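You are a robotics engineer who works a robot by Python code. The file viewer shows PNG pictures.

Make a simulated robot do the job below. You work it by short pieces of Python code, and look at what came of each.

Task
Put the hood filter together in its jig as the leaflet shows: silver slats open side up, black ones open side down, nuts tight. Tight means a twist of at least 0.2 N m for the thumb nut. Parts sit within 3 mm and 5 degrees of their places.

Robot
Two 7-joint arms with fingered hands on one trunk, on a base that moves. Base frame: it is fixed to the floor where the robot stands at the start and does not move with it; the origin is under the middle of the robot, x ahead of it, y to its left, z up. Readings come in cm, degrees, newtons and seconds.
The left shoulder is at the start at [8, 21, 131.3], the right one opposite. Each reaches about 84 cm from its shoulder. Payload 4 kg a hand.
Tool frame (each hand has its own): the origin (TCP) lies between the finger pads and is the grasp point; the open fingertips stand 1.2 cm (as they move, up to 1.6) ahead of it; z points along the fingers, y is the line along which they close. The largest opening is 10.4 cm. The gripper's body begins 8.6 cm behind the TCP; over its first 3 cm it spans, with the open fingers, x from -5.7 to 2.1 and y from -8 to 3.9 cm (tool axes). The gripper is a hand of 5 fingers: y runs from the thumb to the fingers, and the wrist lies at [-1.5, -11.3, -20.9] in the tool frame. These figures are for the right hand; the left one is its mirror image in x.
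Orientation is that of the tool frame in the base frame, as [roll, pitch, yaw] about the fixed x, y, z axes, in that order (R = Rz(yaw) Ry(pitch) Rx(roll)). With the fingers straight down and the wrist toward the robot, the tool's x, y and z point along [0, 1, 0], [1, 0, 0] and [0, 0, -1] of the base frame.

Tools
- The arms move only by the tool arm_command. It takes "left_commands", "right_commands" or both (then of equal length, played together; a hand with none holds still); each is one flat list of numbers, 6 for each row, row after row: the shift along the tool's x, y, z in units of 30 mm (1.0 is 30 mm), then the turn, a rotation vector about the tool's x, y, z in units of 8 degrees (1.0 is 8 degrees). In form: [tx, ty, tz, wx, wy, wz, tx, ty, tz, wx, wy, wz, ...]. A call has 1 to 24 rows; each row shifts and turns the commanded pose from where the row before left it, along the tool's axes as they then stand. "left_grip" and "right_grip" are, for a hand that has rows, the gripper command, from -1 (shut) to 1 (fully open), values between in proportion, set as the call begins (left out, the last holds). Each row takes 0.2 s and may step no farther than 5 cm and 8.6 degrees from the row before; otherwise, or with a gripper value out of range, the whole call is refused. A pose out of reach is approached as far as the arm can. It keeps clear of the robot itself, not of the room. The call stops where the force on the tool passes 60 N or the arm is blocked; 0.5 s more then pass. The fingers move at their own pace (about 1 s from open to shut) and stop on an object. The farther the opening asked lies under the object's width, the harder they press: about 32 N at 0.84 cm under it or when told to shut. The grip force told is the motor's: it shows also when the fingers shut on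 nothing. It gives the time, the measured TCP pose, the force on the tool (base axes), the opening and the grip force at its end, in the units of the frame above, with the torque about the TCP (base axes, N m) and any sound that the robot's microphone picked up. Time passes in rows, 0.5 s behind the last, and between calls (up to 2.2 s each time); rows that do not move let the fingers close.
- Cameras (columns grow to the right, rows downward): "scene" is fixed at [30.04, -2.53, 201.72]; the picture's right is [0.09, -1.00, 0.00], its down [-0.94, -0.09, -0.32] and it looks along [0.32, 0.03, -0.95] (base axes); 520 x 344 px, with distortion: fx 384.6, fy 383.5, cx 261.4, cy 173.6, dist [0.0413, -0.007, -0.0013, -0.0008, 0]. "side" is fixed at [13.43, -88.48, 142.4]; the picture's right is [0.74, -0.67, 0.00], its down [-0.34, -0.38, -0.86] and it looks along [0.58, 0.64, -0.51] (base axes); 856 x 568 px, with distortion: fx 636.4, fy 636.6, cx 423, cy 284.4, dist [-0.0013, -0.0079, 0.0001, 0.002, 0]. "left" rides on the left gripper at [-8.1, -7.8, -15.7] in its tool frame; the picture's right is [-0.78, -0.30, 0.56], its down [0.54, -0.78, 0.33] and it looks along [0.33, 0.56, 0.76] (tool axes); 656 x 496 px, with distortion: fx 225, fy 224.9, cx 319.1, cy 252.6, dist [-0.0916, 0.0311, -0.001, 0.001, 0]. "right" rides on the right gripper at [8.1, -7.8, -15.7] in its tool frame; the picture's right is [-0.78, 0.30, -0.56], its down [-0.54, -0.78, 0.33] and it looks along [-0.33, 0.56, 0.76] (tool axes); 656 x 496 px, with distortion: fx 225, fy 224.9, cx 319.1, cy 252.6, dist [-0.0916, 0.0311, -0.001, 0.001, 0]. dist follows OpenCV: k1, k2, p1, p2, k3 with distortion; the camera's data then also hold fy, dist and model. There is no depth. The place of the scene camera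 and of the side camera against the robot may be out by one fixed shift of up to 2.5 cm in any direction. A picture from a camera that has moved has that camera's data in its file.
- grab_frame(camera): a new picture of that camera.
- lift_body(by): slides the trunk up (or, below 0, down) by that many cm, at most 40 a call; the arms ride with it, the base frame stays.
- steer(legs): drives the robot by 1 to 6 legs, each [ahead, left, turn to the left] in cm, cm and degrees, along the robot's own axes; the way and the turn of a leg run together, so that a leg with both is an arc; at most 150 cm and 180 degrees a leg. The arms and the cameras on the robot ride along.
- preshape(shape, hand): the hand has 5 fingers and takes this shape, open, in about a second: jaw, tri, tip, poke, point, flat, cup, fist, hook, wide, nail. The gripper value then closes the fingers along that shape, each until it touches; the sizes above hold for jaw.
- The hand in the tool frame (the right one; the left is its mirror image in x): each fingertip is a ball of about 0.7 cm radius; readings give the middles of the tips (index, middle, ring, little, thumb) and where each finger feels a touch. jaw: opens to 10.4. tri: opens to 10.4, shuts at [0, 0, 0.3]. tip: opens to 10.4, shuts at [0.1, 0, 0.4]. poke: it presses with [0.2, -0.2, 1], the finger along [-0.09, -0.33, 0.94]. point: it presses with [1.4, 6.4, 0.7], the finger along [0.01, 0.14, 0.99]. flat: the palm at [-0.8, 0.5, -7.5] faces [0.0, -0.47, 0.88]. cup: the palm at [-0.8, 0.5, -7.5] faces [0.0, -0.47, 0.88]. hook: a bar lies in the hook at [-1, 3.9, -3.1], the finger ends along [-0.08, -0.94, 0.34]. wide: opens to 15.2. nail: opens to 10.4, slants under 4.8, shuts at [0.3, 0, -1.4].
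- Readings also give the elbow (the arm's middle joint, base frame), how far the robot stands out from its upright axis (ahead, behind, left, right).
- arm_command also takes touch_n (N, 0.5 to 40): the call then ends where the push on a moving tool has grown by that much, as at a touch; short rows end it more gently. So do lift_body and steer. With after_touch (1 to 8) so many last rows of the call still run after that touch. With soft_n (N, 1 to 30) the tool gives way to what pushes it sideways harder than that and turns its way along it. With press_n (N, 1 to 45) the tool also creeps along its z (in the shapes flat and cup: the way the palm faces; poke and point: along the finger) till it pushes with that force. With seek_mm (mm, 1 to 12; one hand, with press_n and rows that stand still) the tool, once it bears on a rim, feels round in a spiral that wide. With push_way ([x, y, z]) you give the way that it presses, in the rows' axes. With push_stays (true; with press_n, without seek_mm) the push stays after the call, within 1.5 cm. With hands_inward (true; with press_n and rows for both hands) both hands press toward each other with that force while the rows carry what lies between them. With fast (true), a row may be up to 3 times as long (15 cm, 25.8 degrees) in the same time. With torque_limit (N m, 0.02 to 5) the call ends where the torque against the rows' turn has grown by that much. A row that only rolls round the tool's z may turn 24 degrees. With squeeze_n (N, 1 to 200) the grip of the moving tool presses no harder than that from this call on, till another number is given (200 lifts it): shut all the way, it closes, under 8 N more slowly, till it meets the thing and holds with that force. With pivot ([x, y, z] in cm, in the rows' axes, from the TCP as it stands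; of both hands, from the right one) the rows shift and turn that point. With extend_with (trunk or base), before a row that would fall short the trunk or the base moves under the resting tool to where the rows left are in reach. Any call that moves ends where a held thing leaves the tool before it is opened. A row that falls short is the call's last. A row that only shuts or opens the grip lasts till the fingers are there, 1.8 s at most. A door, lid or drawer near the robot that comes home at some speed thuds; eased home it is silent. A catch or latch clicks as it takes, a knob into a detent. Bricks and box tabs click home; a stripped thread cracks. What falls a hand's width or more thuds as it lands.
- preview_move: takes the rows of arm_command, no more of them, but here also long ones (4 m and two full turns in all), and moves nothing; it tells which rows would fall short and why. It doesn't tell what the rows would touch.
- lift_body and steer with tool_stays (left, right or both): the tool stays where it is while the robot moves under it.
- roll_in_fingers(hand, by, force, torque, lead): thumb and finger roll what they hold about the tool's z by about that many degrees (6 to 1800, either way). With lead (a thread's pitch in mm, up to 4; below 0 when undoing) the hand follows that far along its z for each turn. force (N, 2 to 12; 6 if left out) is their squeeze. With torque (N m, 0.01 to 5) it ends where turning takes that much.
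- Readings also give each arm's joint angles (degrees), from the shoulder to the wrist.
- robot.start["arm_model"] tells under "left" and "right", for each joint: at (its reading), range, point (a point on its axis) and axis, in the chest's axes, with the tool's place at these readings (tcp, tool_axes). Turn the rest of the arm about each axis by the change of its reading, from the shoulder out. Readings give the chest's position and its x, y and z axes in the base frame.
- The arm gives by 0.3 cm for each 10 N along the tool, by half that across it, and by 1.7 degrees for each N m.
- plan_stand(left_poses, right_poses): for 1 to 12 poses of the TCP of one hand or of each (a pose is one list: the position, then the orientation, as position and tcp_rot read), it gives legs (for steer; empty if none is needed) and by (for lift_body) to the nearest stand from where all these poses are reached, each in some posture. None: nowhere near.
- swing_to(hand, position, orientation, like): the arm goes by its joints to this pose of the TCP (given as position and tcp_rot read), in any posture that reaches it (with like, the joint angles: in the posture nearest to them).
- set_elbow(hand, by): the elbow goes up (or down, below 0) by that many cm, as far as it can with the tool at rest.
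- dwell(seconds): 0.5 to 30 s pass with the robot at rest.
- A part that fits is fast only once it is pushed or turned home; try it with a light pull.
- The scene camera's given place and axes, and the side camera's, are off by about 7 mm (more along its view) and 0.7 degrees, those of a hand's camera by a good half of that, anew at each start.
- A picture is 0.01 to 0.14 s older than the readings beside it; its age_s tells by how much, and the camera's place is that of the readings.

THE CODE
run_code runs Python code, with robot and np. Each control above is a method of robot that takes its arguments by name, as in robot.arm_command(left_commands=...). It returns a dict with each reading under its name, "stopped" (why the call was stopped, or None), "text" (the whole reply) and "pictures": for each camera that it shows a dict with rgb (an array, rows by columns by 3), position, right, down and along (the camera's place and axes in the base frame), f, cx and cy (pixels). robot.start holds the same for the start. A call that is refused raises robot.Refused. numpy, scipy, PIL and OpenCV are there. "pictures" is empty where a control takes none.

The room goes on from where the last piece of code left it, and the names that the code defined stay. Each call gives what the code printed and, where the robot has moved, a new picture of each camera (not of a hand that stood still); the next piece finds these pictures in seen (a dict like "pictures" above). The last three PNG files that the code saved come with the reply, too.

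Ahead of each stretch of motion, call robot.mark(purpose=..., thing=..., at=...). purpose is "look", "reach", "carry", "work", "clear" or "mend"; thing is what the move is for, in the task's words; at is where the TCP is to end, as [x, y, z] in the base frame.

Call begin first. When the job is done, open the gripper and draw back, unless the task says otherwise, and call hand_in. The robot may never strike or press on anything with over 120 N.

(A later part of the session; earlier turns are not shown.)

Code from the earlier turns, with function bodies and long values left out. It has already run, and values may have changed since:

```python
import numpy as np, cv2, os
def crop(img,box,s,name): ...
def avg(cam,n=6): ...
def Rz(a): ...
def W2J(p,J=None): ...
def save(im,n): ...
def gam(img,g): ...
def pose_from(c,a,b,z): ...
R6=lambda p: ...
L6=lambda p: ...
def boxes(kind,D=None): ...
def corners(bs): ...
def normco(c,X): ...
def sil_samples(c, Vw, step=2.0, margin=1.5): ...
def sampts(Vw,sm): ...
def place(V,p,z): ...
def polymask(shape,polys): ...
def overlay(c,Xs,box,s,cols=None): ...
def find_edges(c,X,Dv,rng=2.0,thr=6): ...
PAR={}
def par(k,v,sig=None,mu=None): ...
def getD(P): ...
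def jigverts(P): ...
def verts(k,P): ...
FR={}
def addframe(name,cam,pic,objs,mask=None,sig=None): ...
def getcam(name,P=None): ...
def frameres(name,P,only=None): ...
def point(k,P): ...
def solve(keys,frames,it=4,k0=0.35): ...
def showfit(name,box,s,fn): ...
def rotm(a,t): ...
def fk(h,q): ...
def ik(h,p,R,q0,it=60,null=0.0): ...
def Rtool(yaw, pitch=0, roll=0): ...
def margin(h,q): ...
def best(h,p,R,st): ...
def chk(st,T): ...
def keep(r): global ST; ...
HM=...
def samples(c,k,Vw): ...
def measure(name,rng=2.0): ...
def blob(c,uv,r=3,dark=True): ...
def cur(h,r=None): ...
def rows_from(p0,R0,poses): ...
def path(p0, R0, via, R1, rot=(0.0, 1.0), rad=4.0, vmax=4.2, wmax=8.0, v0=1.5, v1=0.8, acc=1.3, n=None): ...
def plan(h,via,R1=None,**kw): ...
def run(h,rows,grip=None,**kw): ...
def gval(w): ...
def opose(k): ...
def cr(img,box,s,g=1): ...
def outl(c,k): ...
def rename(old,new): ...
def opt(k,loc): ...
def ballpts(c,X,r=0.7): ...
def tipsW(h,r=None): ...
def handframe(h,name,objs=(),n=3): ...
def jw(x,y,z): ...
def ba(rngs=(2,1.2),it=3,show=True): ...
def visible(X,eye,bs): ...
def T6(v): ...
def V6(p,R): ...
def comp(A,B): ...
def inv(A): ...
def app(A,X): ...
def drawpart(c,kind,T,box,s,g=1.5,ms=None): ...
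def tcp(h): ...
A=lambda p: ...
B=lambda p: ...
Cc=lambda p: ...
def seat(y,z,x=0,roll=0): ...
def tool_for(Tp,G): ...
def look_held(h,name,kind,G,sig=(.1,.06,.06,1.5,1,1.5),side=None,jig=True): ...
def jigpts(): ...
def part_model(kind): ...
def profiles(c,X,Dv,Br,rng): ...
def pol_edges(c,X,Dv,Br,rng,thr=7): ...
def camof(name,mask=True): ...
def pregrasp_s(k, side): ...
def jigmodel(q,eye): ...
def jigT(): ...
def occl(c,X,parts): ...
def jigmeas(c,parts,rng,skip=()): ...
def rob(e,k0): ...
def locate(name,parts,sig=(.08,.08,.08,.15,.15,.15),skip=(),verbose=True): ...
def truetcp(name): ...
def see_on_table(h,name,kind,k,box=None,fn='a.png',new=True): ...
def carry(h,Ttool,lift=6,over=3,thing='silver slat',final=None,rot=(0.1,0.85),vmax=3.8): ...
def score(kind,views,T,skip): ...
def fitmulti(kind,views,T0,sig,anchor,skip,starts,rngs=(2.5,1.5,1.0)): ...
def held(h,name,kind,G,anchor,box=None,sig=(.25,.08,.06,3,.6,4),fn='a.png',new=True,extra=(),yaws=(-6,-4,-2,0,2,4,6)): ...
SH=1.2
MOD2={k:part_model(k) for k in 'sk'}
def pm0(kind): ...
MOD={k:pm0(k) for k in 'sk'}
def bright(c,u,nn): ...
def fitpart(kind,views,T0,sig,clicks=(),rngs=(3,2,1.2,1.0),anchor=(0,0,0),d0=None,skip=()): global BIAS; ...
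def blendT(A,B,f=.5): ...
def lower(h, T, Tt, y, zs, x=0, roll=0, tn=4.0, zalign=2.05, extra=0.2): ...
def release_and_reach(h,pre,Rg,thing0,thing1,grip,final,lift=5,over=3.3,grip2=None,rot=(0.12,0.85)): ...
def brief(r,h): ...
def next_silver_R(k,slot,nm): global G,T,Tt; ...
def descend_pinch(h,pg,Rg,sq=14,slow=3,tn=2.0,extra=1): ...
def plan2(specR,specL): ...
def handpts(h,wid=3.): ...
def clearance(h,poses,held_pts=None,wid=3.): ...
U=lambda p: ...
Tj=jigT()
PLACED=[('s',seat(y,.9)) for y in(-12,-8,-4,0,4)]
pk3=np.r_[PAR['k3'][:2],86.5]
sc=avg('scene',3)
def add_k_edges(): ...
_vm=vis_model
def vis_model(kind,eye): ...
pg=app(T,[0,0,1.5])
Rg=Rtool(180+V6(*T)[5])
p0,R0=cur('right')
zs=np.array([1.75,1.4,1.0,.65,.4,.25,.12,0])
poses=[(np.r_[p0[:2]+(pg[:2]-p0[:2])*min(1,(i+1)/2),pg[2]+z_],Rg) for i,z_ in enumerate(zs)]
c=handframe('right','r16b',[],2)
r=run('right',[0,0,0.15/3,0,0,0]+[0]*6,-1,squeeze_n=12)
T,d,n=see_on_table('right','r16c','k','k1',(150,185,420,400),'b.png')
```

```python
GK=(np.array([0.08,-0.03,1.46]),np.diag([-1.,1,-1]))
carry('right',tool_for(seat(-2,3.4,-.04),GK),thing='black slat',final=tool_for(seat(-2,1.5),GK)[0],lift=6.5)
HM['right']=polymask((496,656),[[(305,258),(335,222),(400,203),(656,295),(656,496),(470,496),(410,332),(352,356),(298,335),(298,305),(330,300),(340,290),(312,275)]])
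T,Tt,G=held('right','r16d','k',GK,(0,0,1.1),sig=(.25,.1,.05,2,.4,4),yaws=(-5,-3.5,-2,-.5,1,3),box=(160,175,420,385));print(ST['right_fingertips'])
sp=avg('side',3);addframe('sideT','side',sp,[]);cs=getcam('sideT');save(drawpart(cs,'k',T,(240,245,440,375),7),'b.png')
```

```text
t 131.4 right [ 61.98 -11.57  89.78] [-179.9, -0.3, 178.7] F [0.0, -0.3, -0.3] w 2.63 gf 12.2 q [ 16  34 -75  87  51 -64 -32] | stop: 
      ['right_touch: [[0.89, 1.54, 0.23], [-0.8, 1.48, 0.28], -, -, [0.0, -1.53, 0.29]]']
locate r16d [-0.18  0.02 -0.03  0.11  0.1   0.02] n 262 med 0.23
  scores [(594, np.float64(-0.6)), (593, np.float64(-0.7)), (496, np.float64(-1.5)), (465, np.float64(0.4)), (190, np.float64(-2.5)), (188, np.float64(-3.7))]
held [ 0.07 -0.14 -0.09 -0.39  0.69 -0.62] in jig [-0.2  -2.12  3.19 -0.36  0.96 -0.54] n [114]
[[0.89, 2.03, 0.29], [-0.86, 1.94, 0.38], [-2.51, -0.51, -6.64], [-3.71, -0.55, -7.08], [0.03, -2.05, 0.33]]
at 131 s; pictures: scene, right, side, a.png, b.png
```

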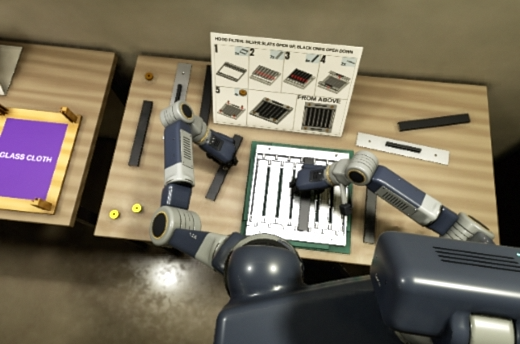

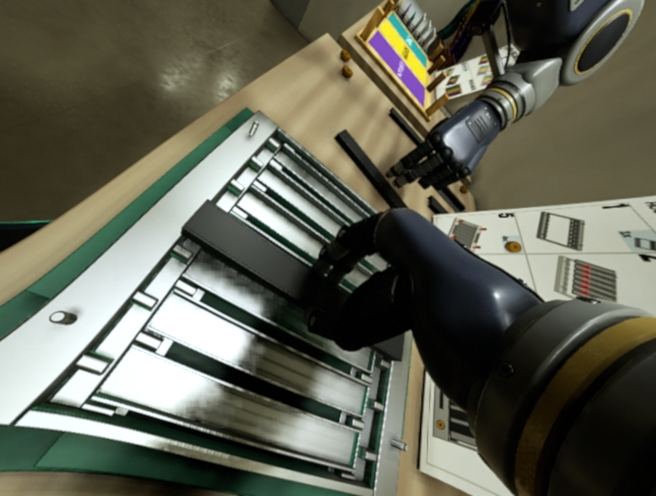

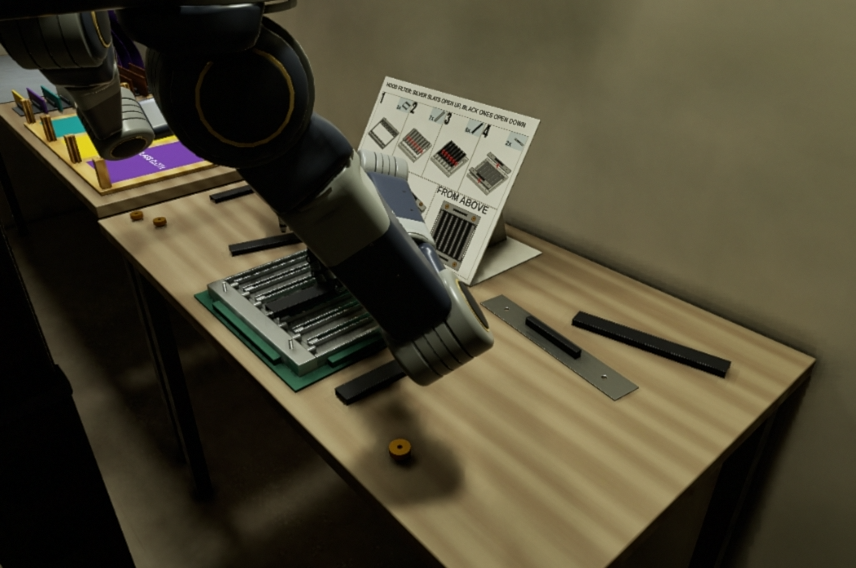

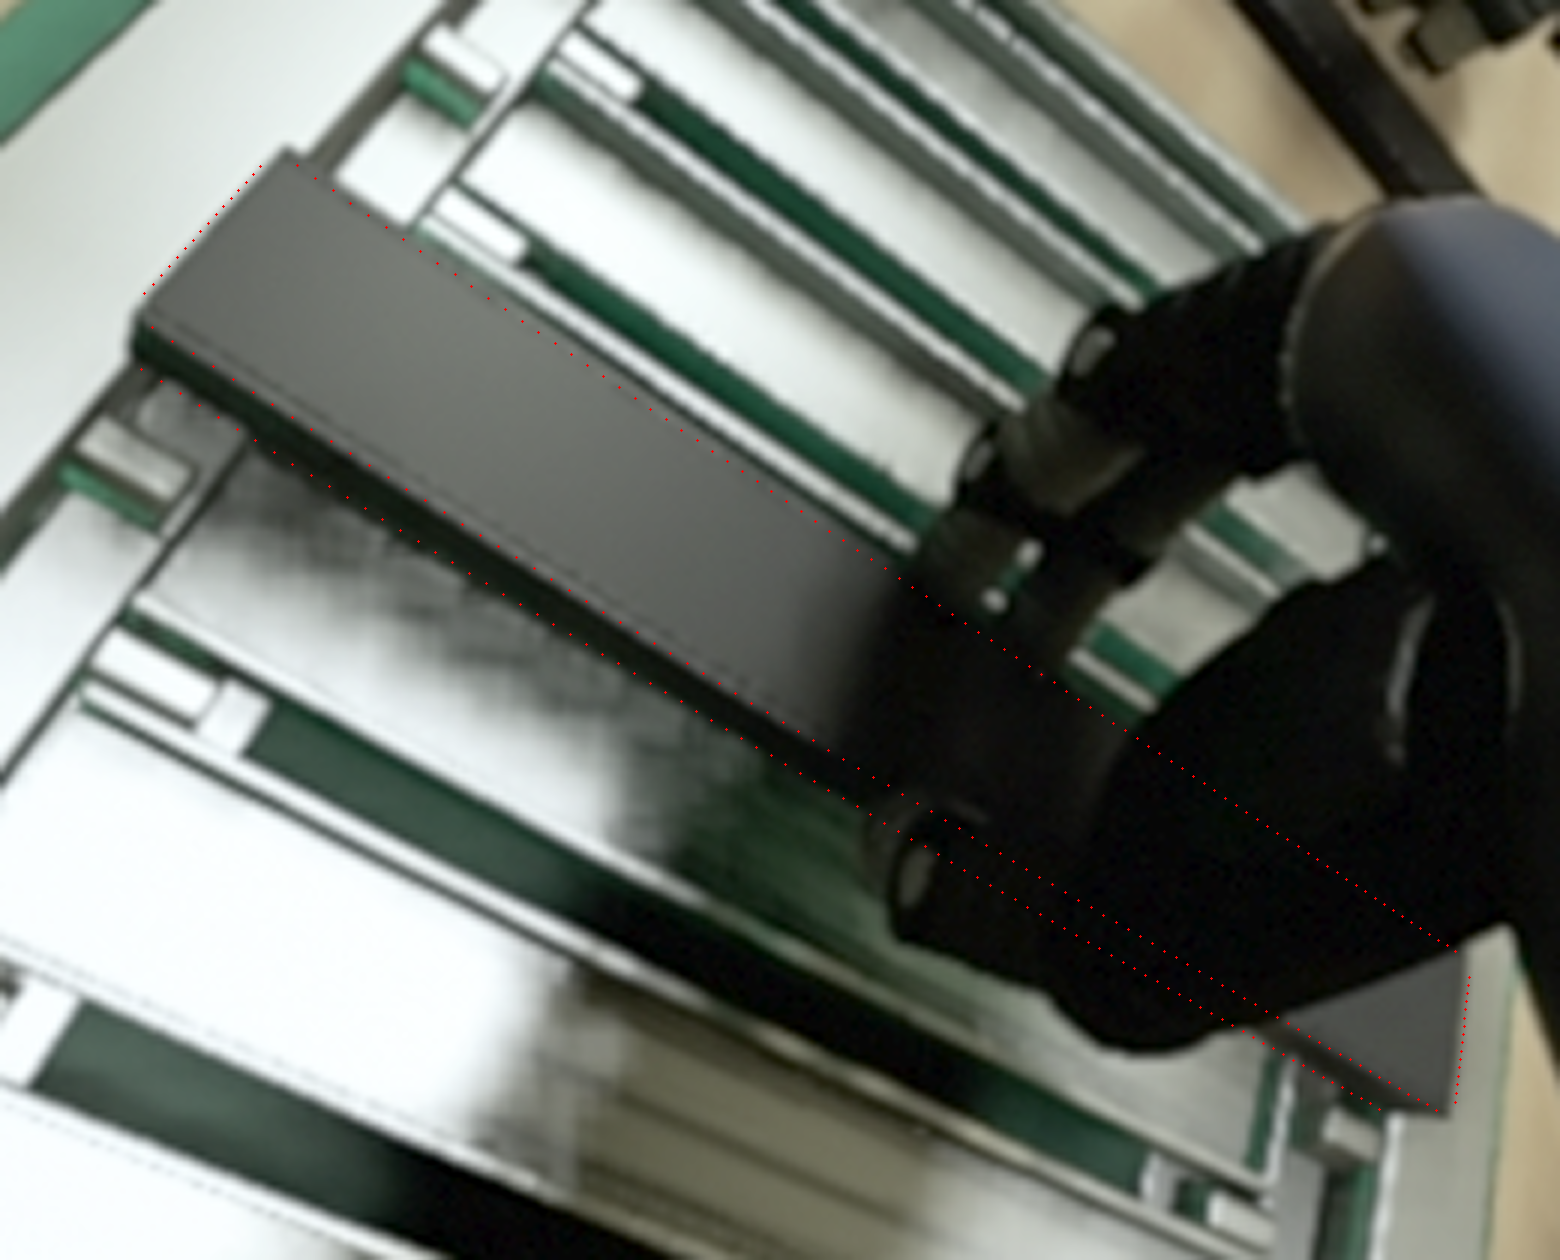

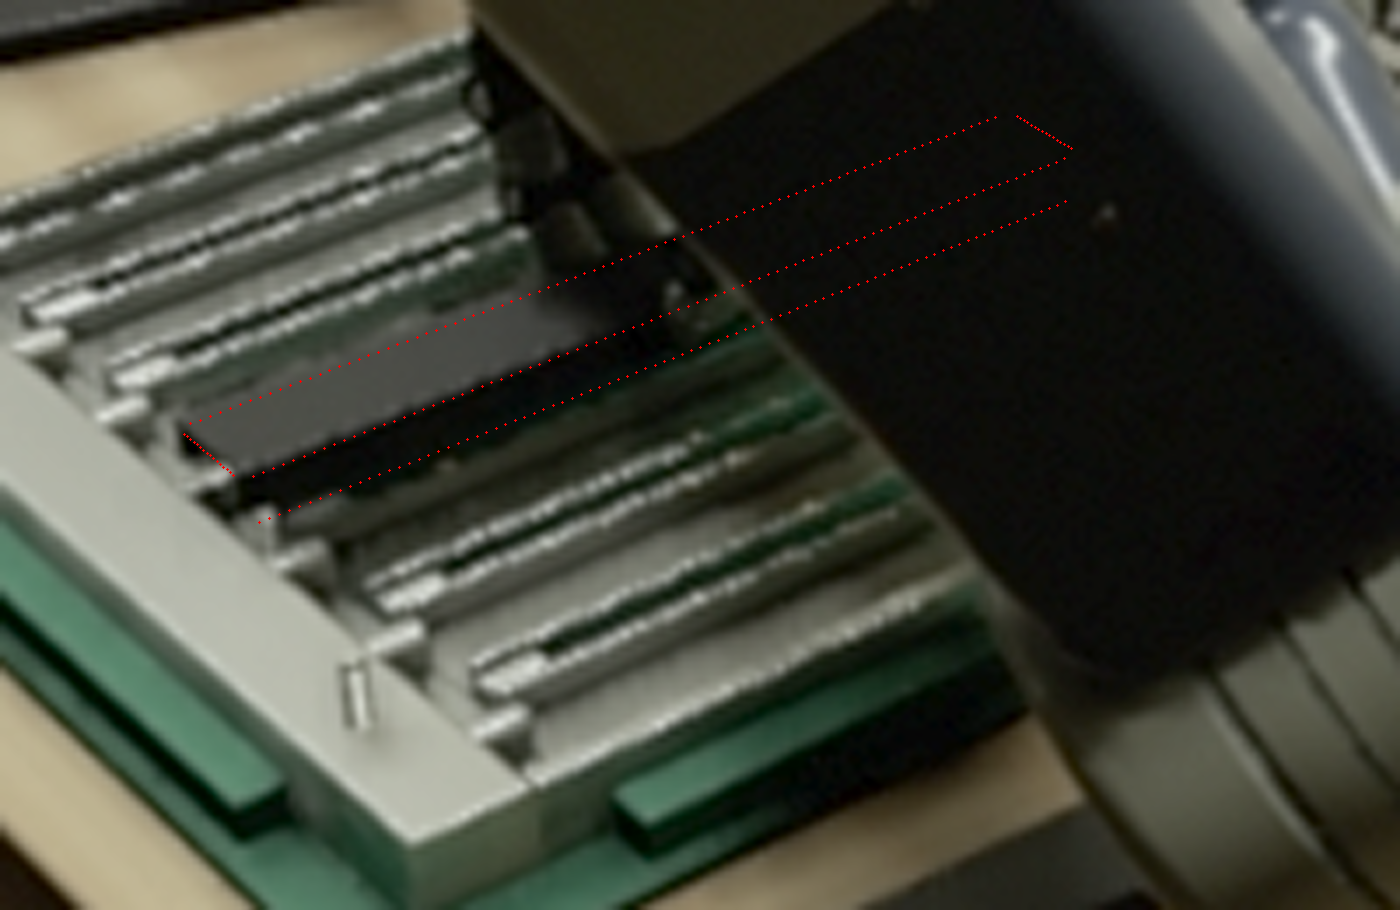

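```python
c=getcam('r16d')
for y in(-4,-8,-12):
    T1,d,ms=fitmulti('s',[c],seat(y,.9),(.2,.2,.02,.3,.05,.3),(0,0,0),(6,7),[[0,0,0,0,0,0]]);print(V6(*comp(inv(Tj),T1)))
c=locate('r16d',PLACED+[('k',T)])
save(overlay(c,[c['dbg'][1],c['dbg'][0]],(0,90,440,496),3.5,[(0,160,255),(255,0,0)]),'a.png')
```

```text
scores [(968, np.float64(0.0))]
[-0.08 -4.1   0.89  0.01  0.01  0.03]
  scores [(1362, np.float64(-0.1))]
[-0.04 -7.98  0.92 -0.03 -0.02 -0.1 ]
  scores [(1319, np.float64(0.1))]
[ -0.06 -12.08   0.88   0.18   0.02   0.14]
locate r16d [-0.18  0.02 -0.03  0.11  0.1   0.02] n 262 med 0.23
at 131 s; pictures: a.png
```

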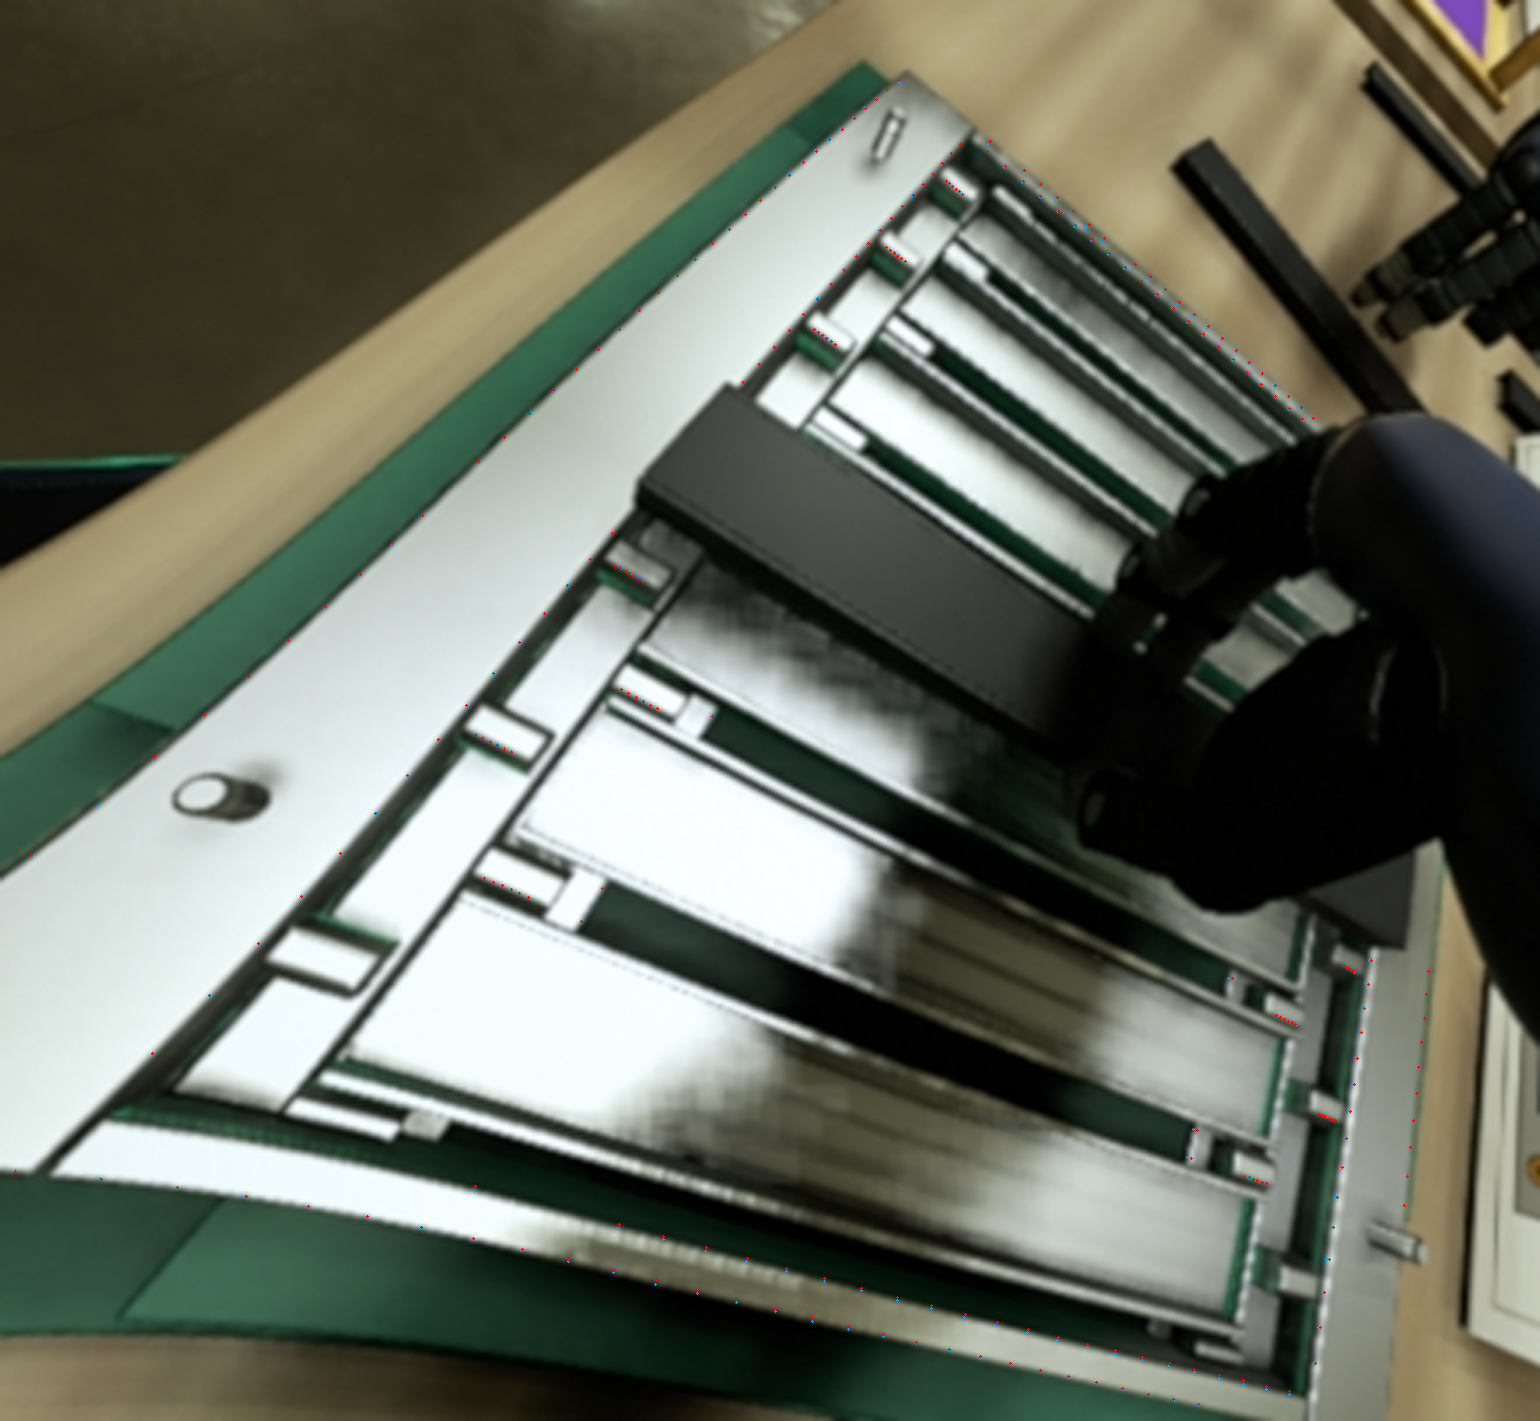

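```python
T,Tt,G=held('right','r16d','k',GK,(0,0,1.1),sig=(.25,.1,.03,1.5,.15,4),yaws=(-1,),box=(160,175,420,385),new=False)
r=lower('right',T,Tt,-2.04,1.5,x=-0.08,tn=6,zalign=2.8)
T,Tt,G2=held('right','r16e','k',G,(0,0,1.1),yaws=(0,),sig=(.05,.08,.03,1.5,.15,1),box=(160,175,420,385))
```

```text
locate r16d [-0.18  0.02 -0.03  0.11  0.1   0.02] n 262 med 0.23
  scores [(467, np.float64(-1.8))]
held [ 0.08 -0.01 -0.01  1.31  0.04 -1.83] in jig [-0.18 -1.96  3.27  1.34  0.33 -1.75] n [89]
t 134.1 right [ 61.88 -11.79  87.92] [-178.7, 0.0, -179.6] F [-0.7, 0.4, 3.0] w 2.63 gf 11.9 q [ 15  34 -76  84  52 -62 -35] | stop: 
      ['right_touch: [[0.89, 1.54, 0.46], [-0.79, 1.48, 0.4], -, -, [-0.03, -1.45, 0.34]]']
locate r16e [-0.1  -0.09  0.04 -0.02  0.2  -0.07] n 236 med 0.16
  scores [(802, np.float64(0.1))]
held [-0.05 -0.13  0.02  1.7  -0.03  0.06] in jig [-0.24 -2.19  1.46  1.78 -0.2  -0.02] n [157]
at 134 s; pictures: scene, right, side, a.png
```

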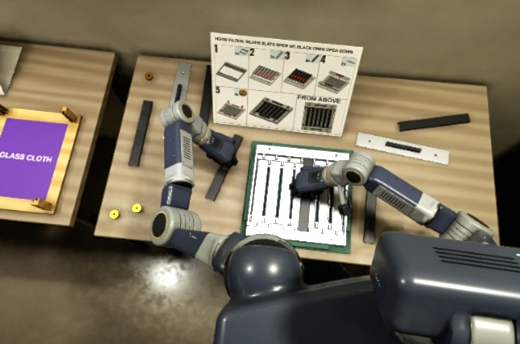

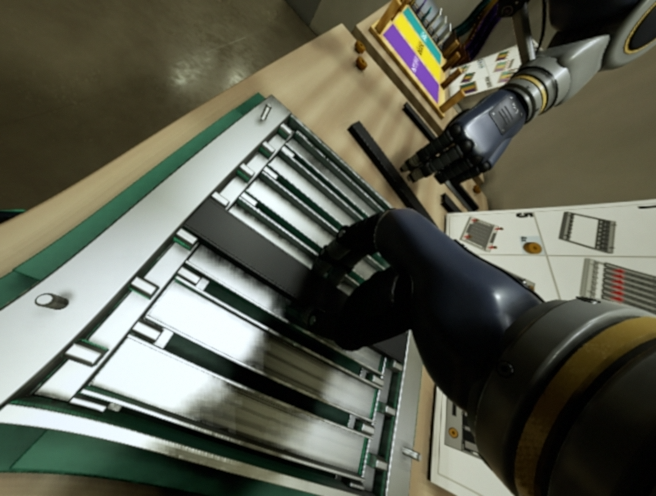

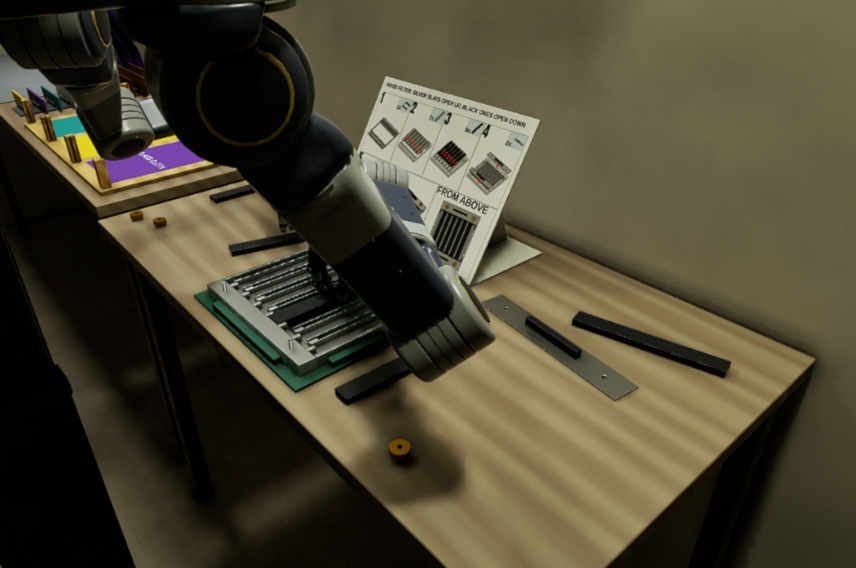

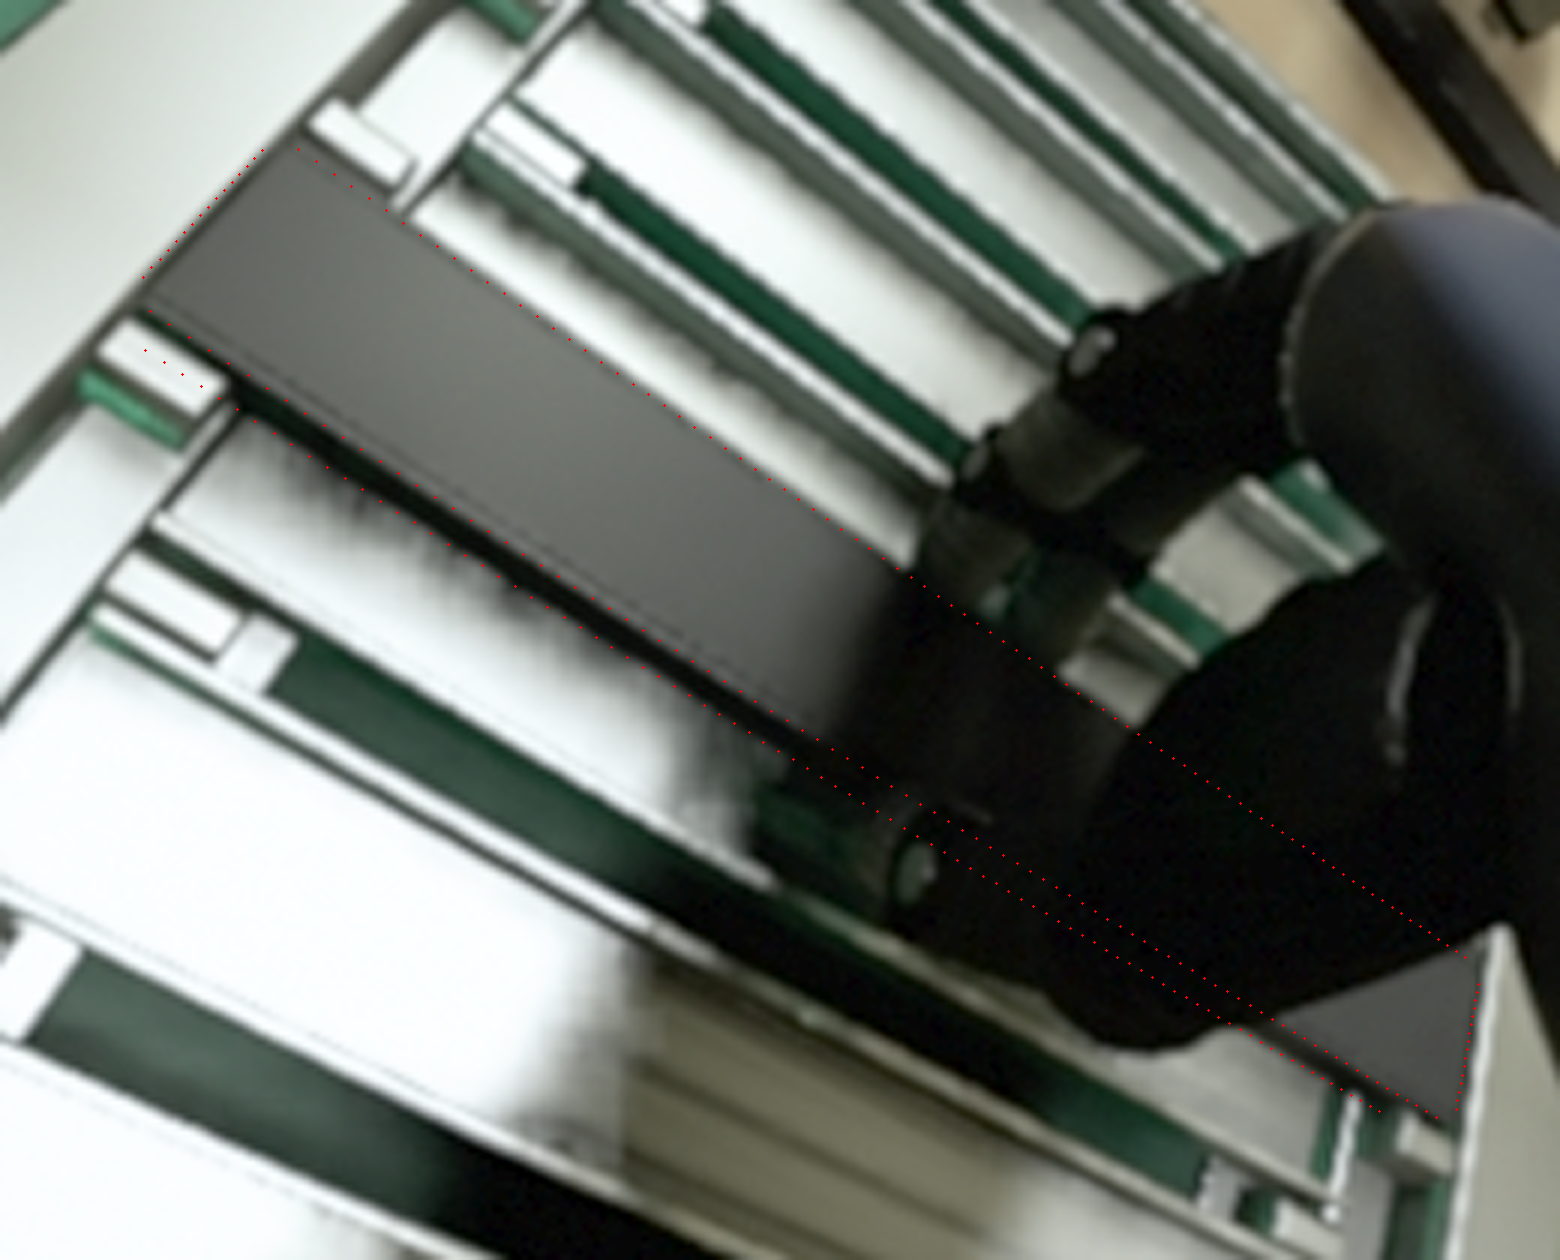

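```python
PLACED.append(('k',seat(-2,1.48)))
def grab_black(h,k,nm,yawoff,zg=1.5,xoff=0.):
    T,d,n=see_on_table(h,nm,'k',k,(150,185,420,400) if h=='right' else (220,185,490,400),'b.png')
    if n<80 or abs(d[:2]).max()>0.45: print('CHECK'); return None
    pg=app(T,[xoff,0,zg]);Rg=Rtool(yawoff+V6(*T)[5])
    if not descend_pinch(h,pg,Rg,sq=12,extra=0): return None
    print(ST[h+'_fingertips'])
    c=handframe(h,nm+'g',[],2)
    T,d,dc,ms=fitpart('k',[c],T,[.2,.2,.03,.1,.05,2]);Gk=comp(inv(cur(h)),T);print('in hand',V6(*Gk))
    return Gk
pk=np.r_[PAR['k0'][:2],86.5]
release_and_reach('right',pk+[0,0,2.1],Rtool(180+PAR['k0'][2]),'black slat','black slat',gval(3.6),pk,lift=4.5,over=3.6)
Gk=grab_black('right','k0','r17a',180)
if Gk is not None:
    carry('right',tool_for(seat(-6.04,3.45,-.06),Gk),thing='black slat',final=tool_for(seat(-6,1.5),Gk)[0],lift=6.5)
    T,Tt,G=held('right','r17b','k',Gk,(0,0,1.1),sig=(.15,.1,.04,1.5,.3,3),yaws=(-3.5,-2.5,-1.5,-.7,0,.7,1.5,2.5),box=(160,175,420,385));print(ST['right_fingertips'])
```

```text
t 135.8 right [ 61.9 -11.8  87.9] [-178.6, -0.2, -179.6] F [0.3, -0.3, 0.0] w 3.58 gf 0.0 q [ 15  34 -76  84  52 -62 -35] | stop: 
      ['right_mean force: [-0.03, 0.24, 0.3]']
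t 138.1 right [ 60.6  -31.74  88.5 ] [-179.7, 0.0, 176.3] F [-0.9, 0.3, 0.9] w 3.62 gf 0.1 q [  79   26 -101  102   58  -78  -62] | stop: 
seen k0 [-0.04 -0.11  0.    0.   -0.    0.06] [ 60.38 -31.99  84.99   0.    -0.    -3.55] n 121
t 139.9 right [ 60.24 -32.22  86.46] [179.7, 0.4, 176.3] F [-0.1, 1.3, -0.4] w 3.63 gf 0.0 q [  84   26 -105   99   58  -74  -66] | stop: 
t 141.6 right [ 60.35 -32.2   86.31] [179.7, 0.4, 176.2] F [0.7, -0.9, 0.2] w 2.54 gf 12.4 q [  83   26 -105   99   58  -74  -66] | stop: 
      ['right_mean force: [-0.19, 0.22, 0.22]', 'right_touch: [[0.95, 1.56, 0.45], [-0.9, 1.5, 0.42], -, -, [-0.03, -1.5, 0.29]]']
[[0.87, 2.05, 0.42], [-0.89, 1.89, 0.37], [-2.47, -0.64, -6.1], [-3.57, -0.79, -6.8], [0.11, -1.94, 0.31]]
in hand [  -0.14   -0.25    1.36  179.69   -0.4  -177.86]
t 143.8 right [ 61.57 -15.26  89.95] [179.9, 0.3, -179.0] F [-0.5, 0.2, -0.6] w 2.61 gf 12.1 q [ 26  31 -78  92  53 -67 -40] | stop: 
      ['right_touch: [[0.77, 1.48, 0.3], [-0.88, 1.51, 0.31], -, -, [-0.16, -1.46, 0.28]]']
locate r17b [-0.12 -0.1  -0.01  0.08 -0.03 -0.08] n 250 med 0.18
  scores [(481, np.float64(1.0)), (480, np.float64(1.1)), (480, np.float64(1.1)), (282, np.float64(0.2)), (282, np.float64(0.2)), (280, np.float64(0.2)), (57, np.float64(-2.2)), (57, np.float64(-2.2))]
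held [-0.16 -0.09 -0.02 -0.21  0.17  1.05] in jig [-0.53 -5.88  3.56 -0.38  0.28  1.39] n [94]
[[0.87, 2.05, 0.42], [-0.89, 1.89, 0.37], [-2.54, -0.37, -6.48], [-3.74, -0.47, -7.04], [-0.13, -2.01, 0.32]]
at 144 s; pictures: scene, right, side, b.png, a.png
```

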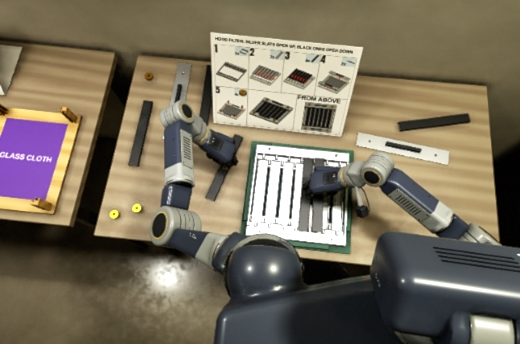

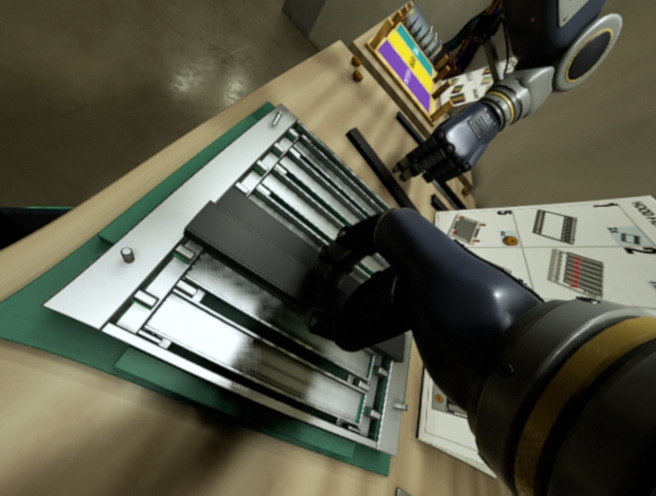

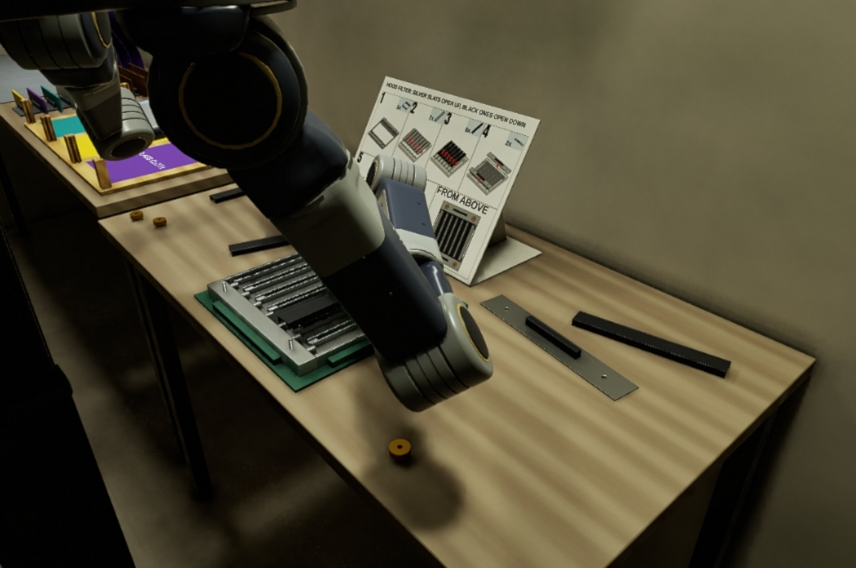

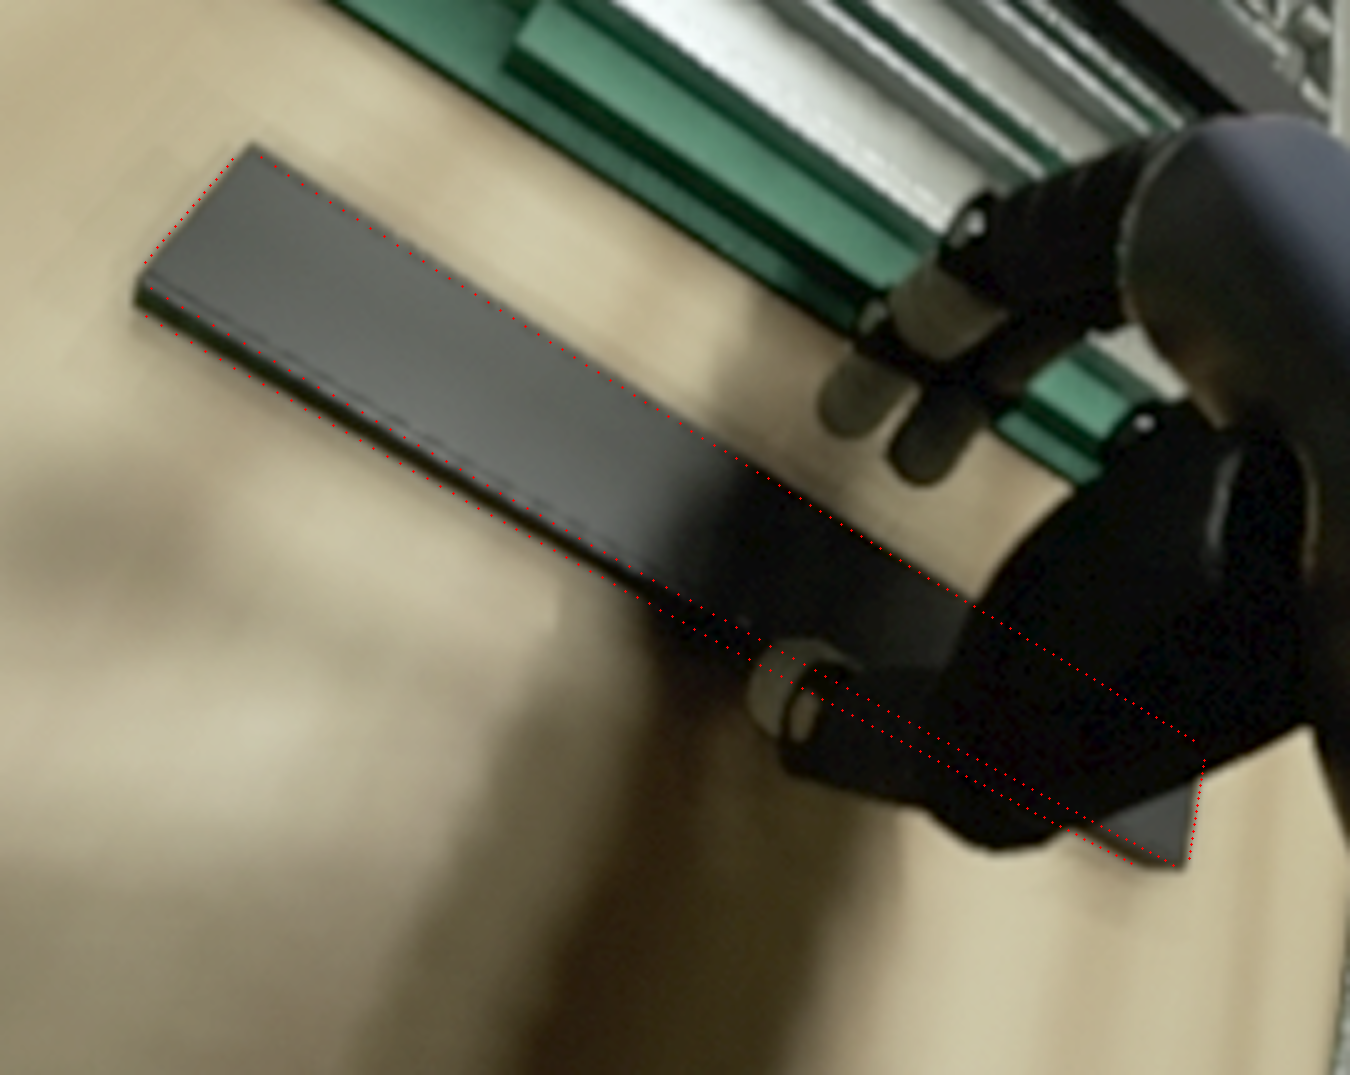

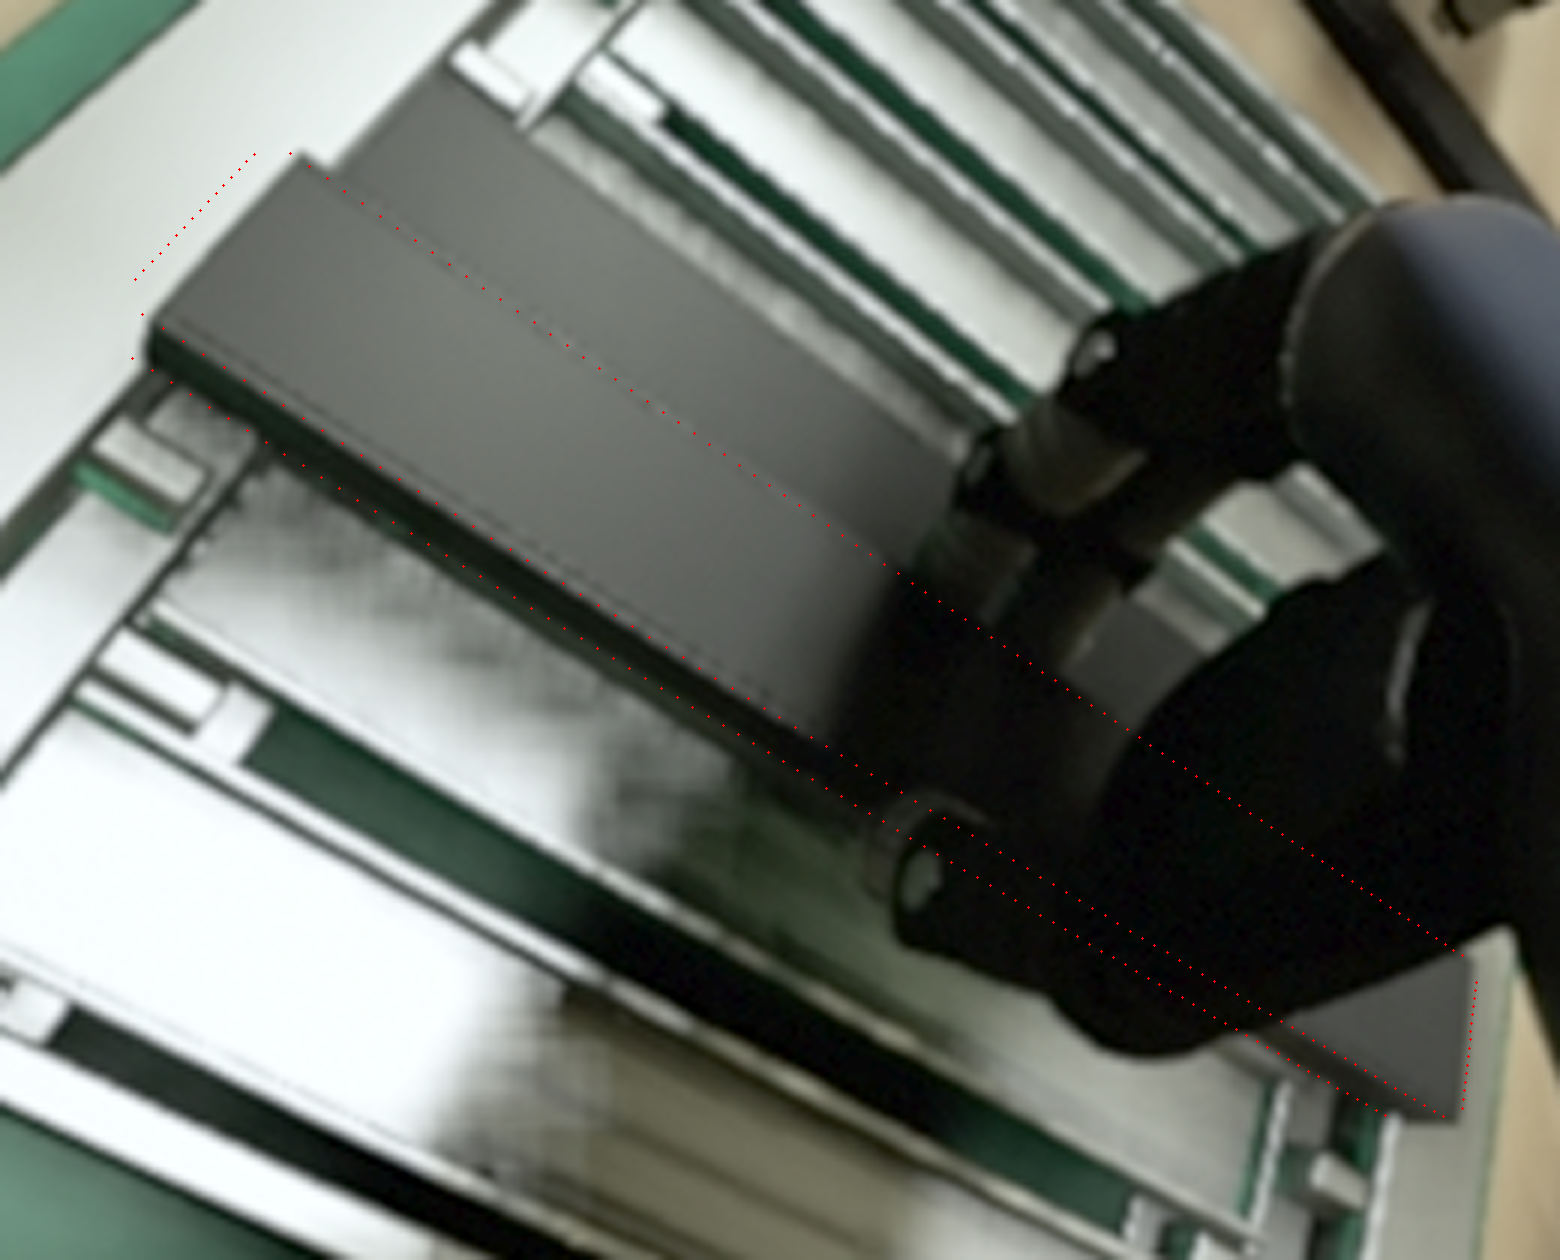

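```python
def held(h,name,kind,G,anchor,box=None,sig=(.25,.08,.06,3,.6,4),fn='a.png',new=True,extra=(),yaws=(-6,-4,-2,0,2,4,6),xs=(0,)):
    if box is None: box=(160,175,420,385) if h=='right' else (220,175,480,385)
    if new: handframe(h,name,[],3)
    c=locate(name,PLACED+[(kind,comp(FR[name]['tcp'],G))]); Tt=truetcp(name)
    T,d,ms=fitmulti(kind,[c]+list(extra),comp(Tt,G),sig,anchor,(6,7) if kind=='s' else (),[[x,0,0,0,0,a] for a in yaws for x in xs],rngs=(3,1.5,1.))
    print('held',d,'in jig',V6(*comp(inv(Tj),T)),'n',[len(m[1]) for m in ms],'ends',[int((m[4]==10).sum()) for m in ms],BIAS)
    save(drawpart(c,kind,T,box,6),fn)
    return T,Tt,comp(inv(Tt),T)
def sidecam(polys):
    sp=avg('side',4);addframe('sideT','side',sp,[]);cs=getcam('sideT');cs['mask']=polymask((568,856),polys);return cs
cs=sidecam([[(290,230),(322,290),(330,320),(372,352),(420,420),(520,340),(400,200)]])
for ex_ in([],[cs]):
    T,Tt,G=held('right','r17b','k',Gk,(0,0,1.1),sig=(.25,.12,.1,1.5,.5,3),yaws=(0,1,2),xs=(-.2,.2),new=False,extra=ex_)
save(drawpart(cs,'k',T,(255,280,345,345),14),'b.png')
```

```text
locate r17b [-0.12 -0.1  -0.01  0.08 -0.03 -0.08] n 250 med 0.18
  scores [(611, np.float64(1.2)), (611, np.float64(1.2)), (611, np.float64(1.2)), (494, np.float64(1.0)), (494, np.float64(1.0)), (494, np.float64(1.0))]
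held [ 0.14 -0.02 -0.18 -0.47  0.57  1.21] in jig [-0.23 -5.82  3.41 -0.64  0.68  1.55] n [106] ends [32] [0.22 0.26]
locate r17b [-0.12 -0.1  -0.01  0.08 -0.03 -0.08] n 250 med 0.18
  scores [(723, np.float64(1.4)), (723, np.float64(1.4)), (723, np.float64(1.4)), (596, np.float64(1.2)), (596, np.float64(1.2)), (595, np.float64(1.2))]
held [ 0.17 -0.05 -0.11 -0.8   0.98  1.39] in jig [-0.21 -5.85  3.48 -0.96  1.09  1.72] n [105, 33] ends [32, 0] [0.27 0.28 0.03 0.18]
at 144 s; pictures: a.png, b.png
```

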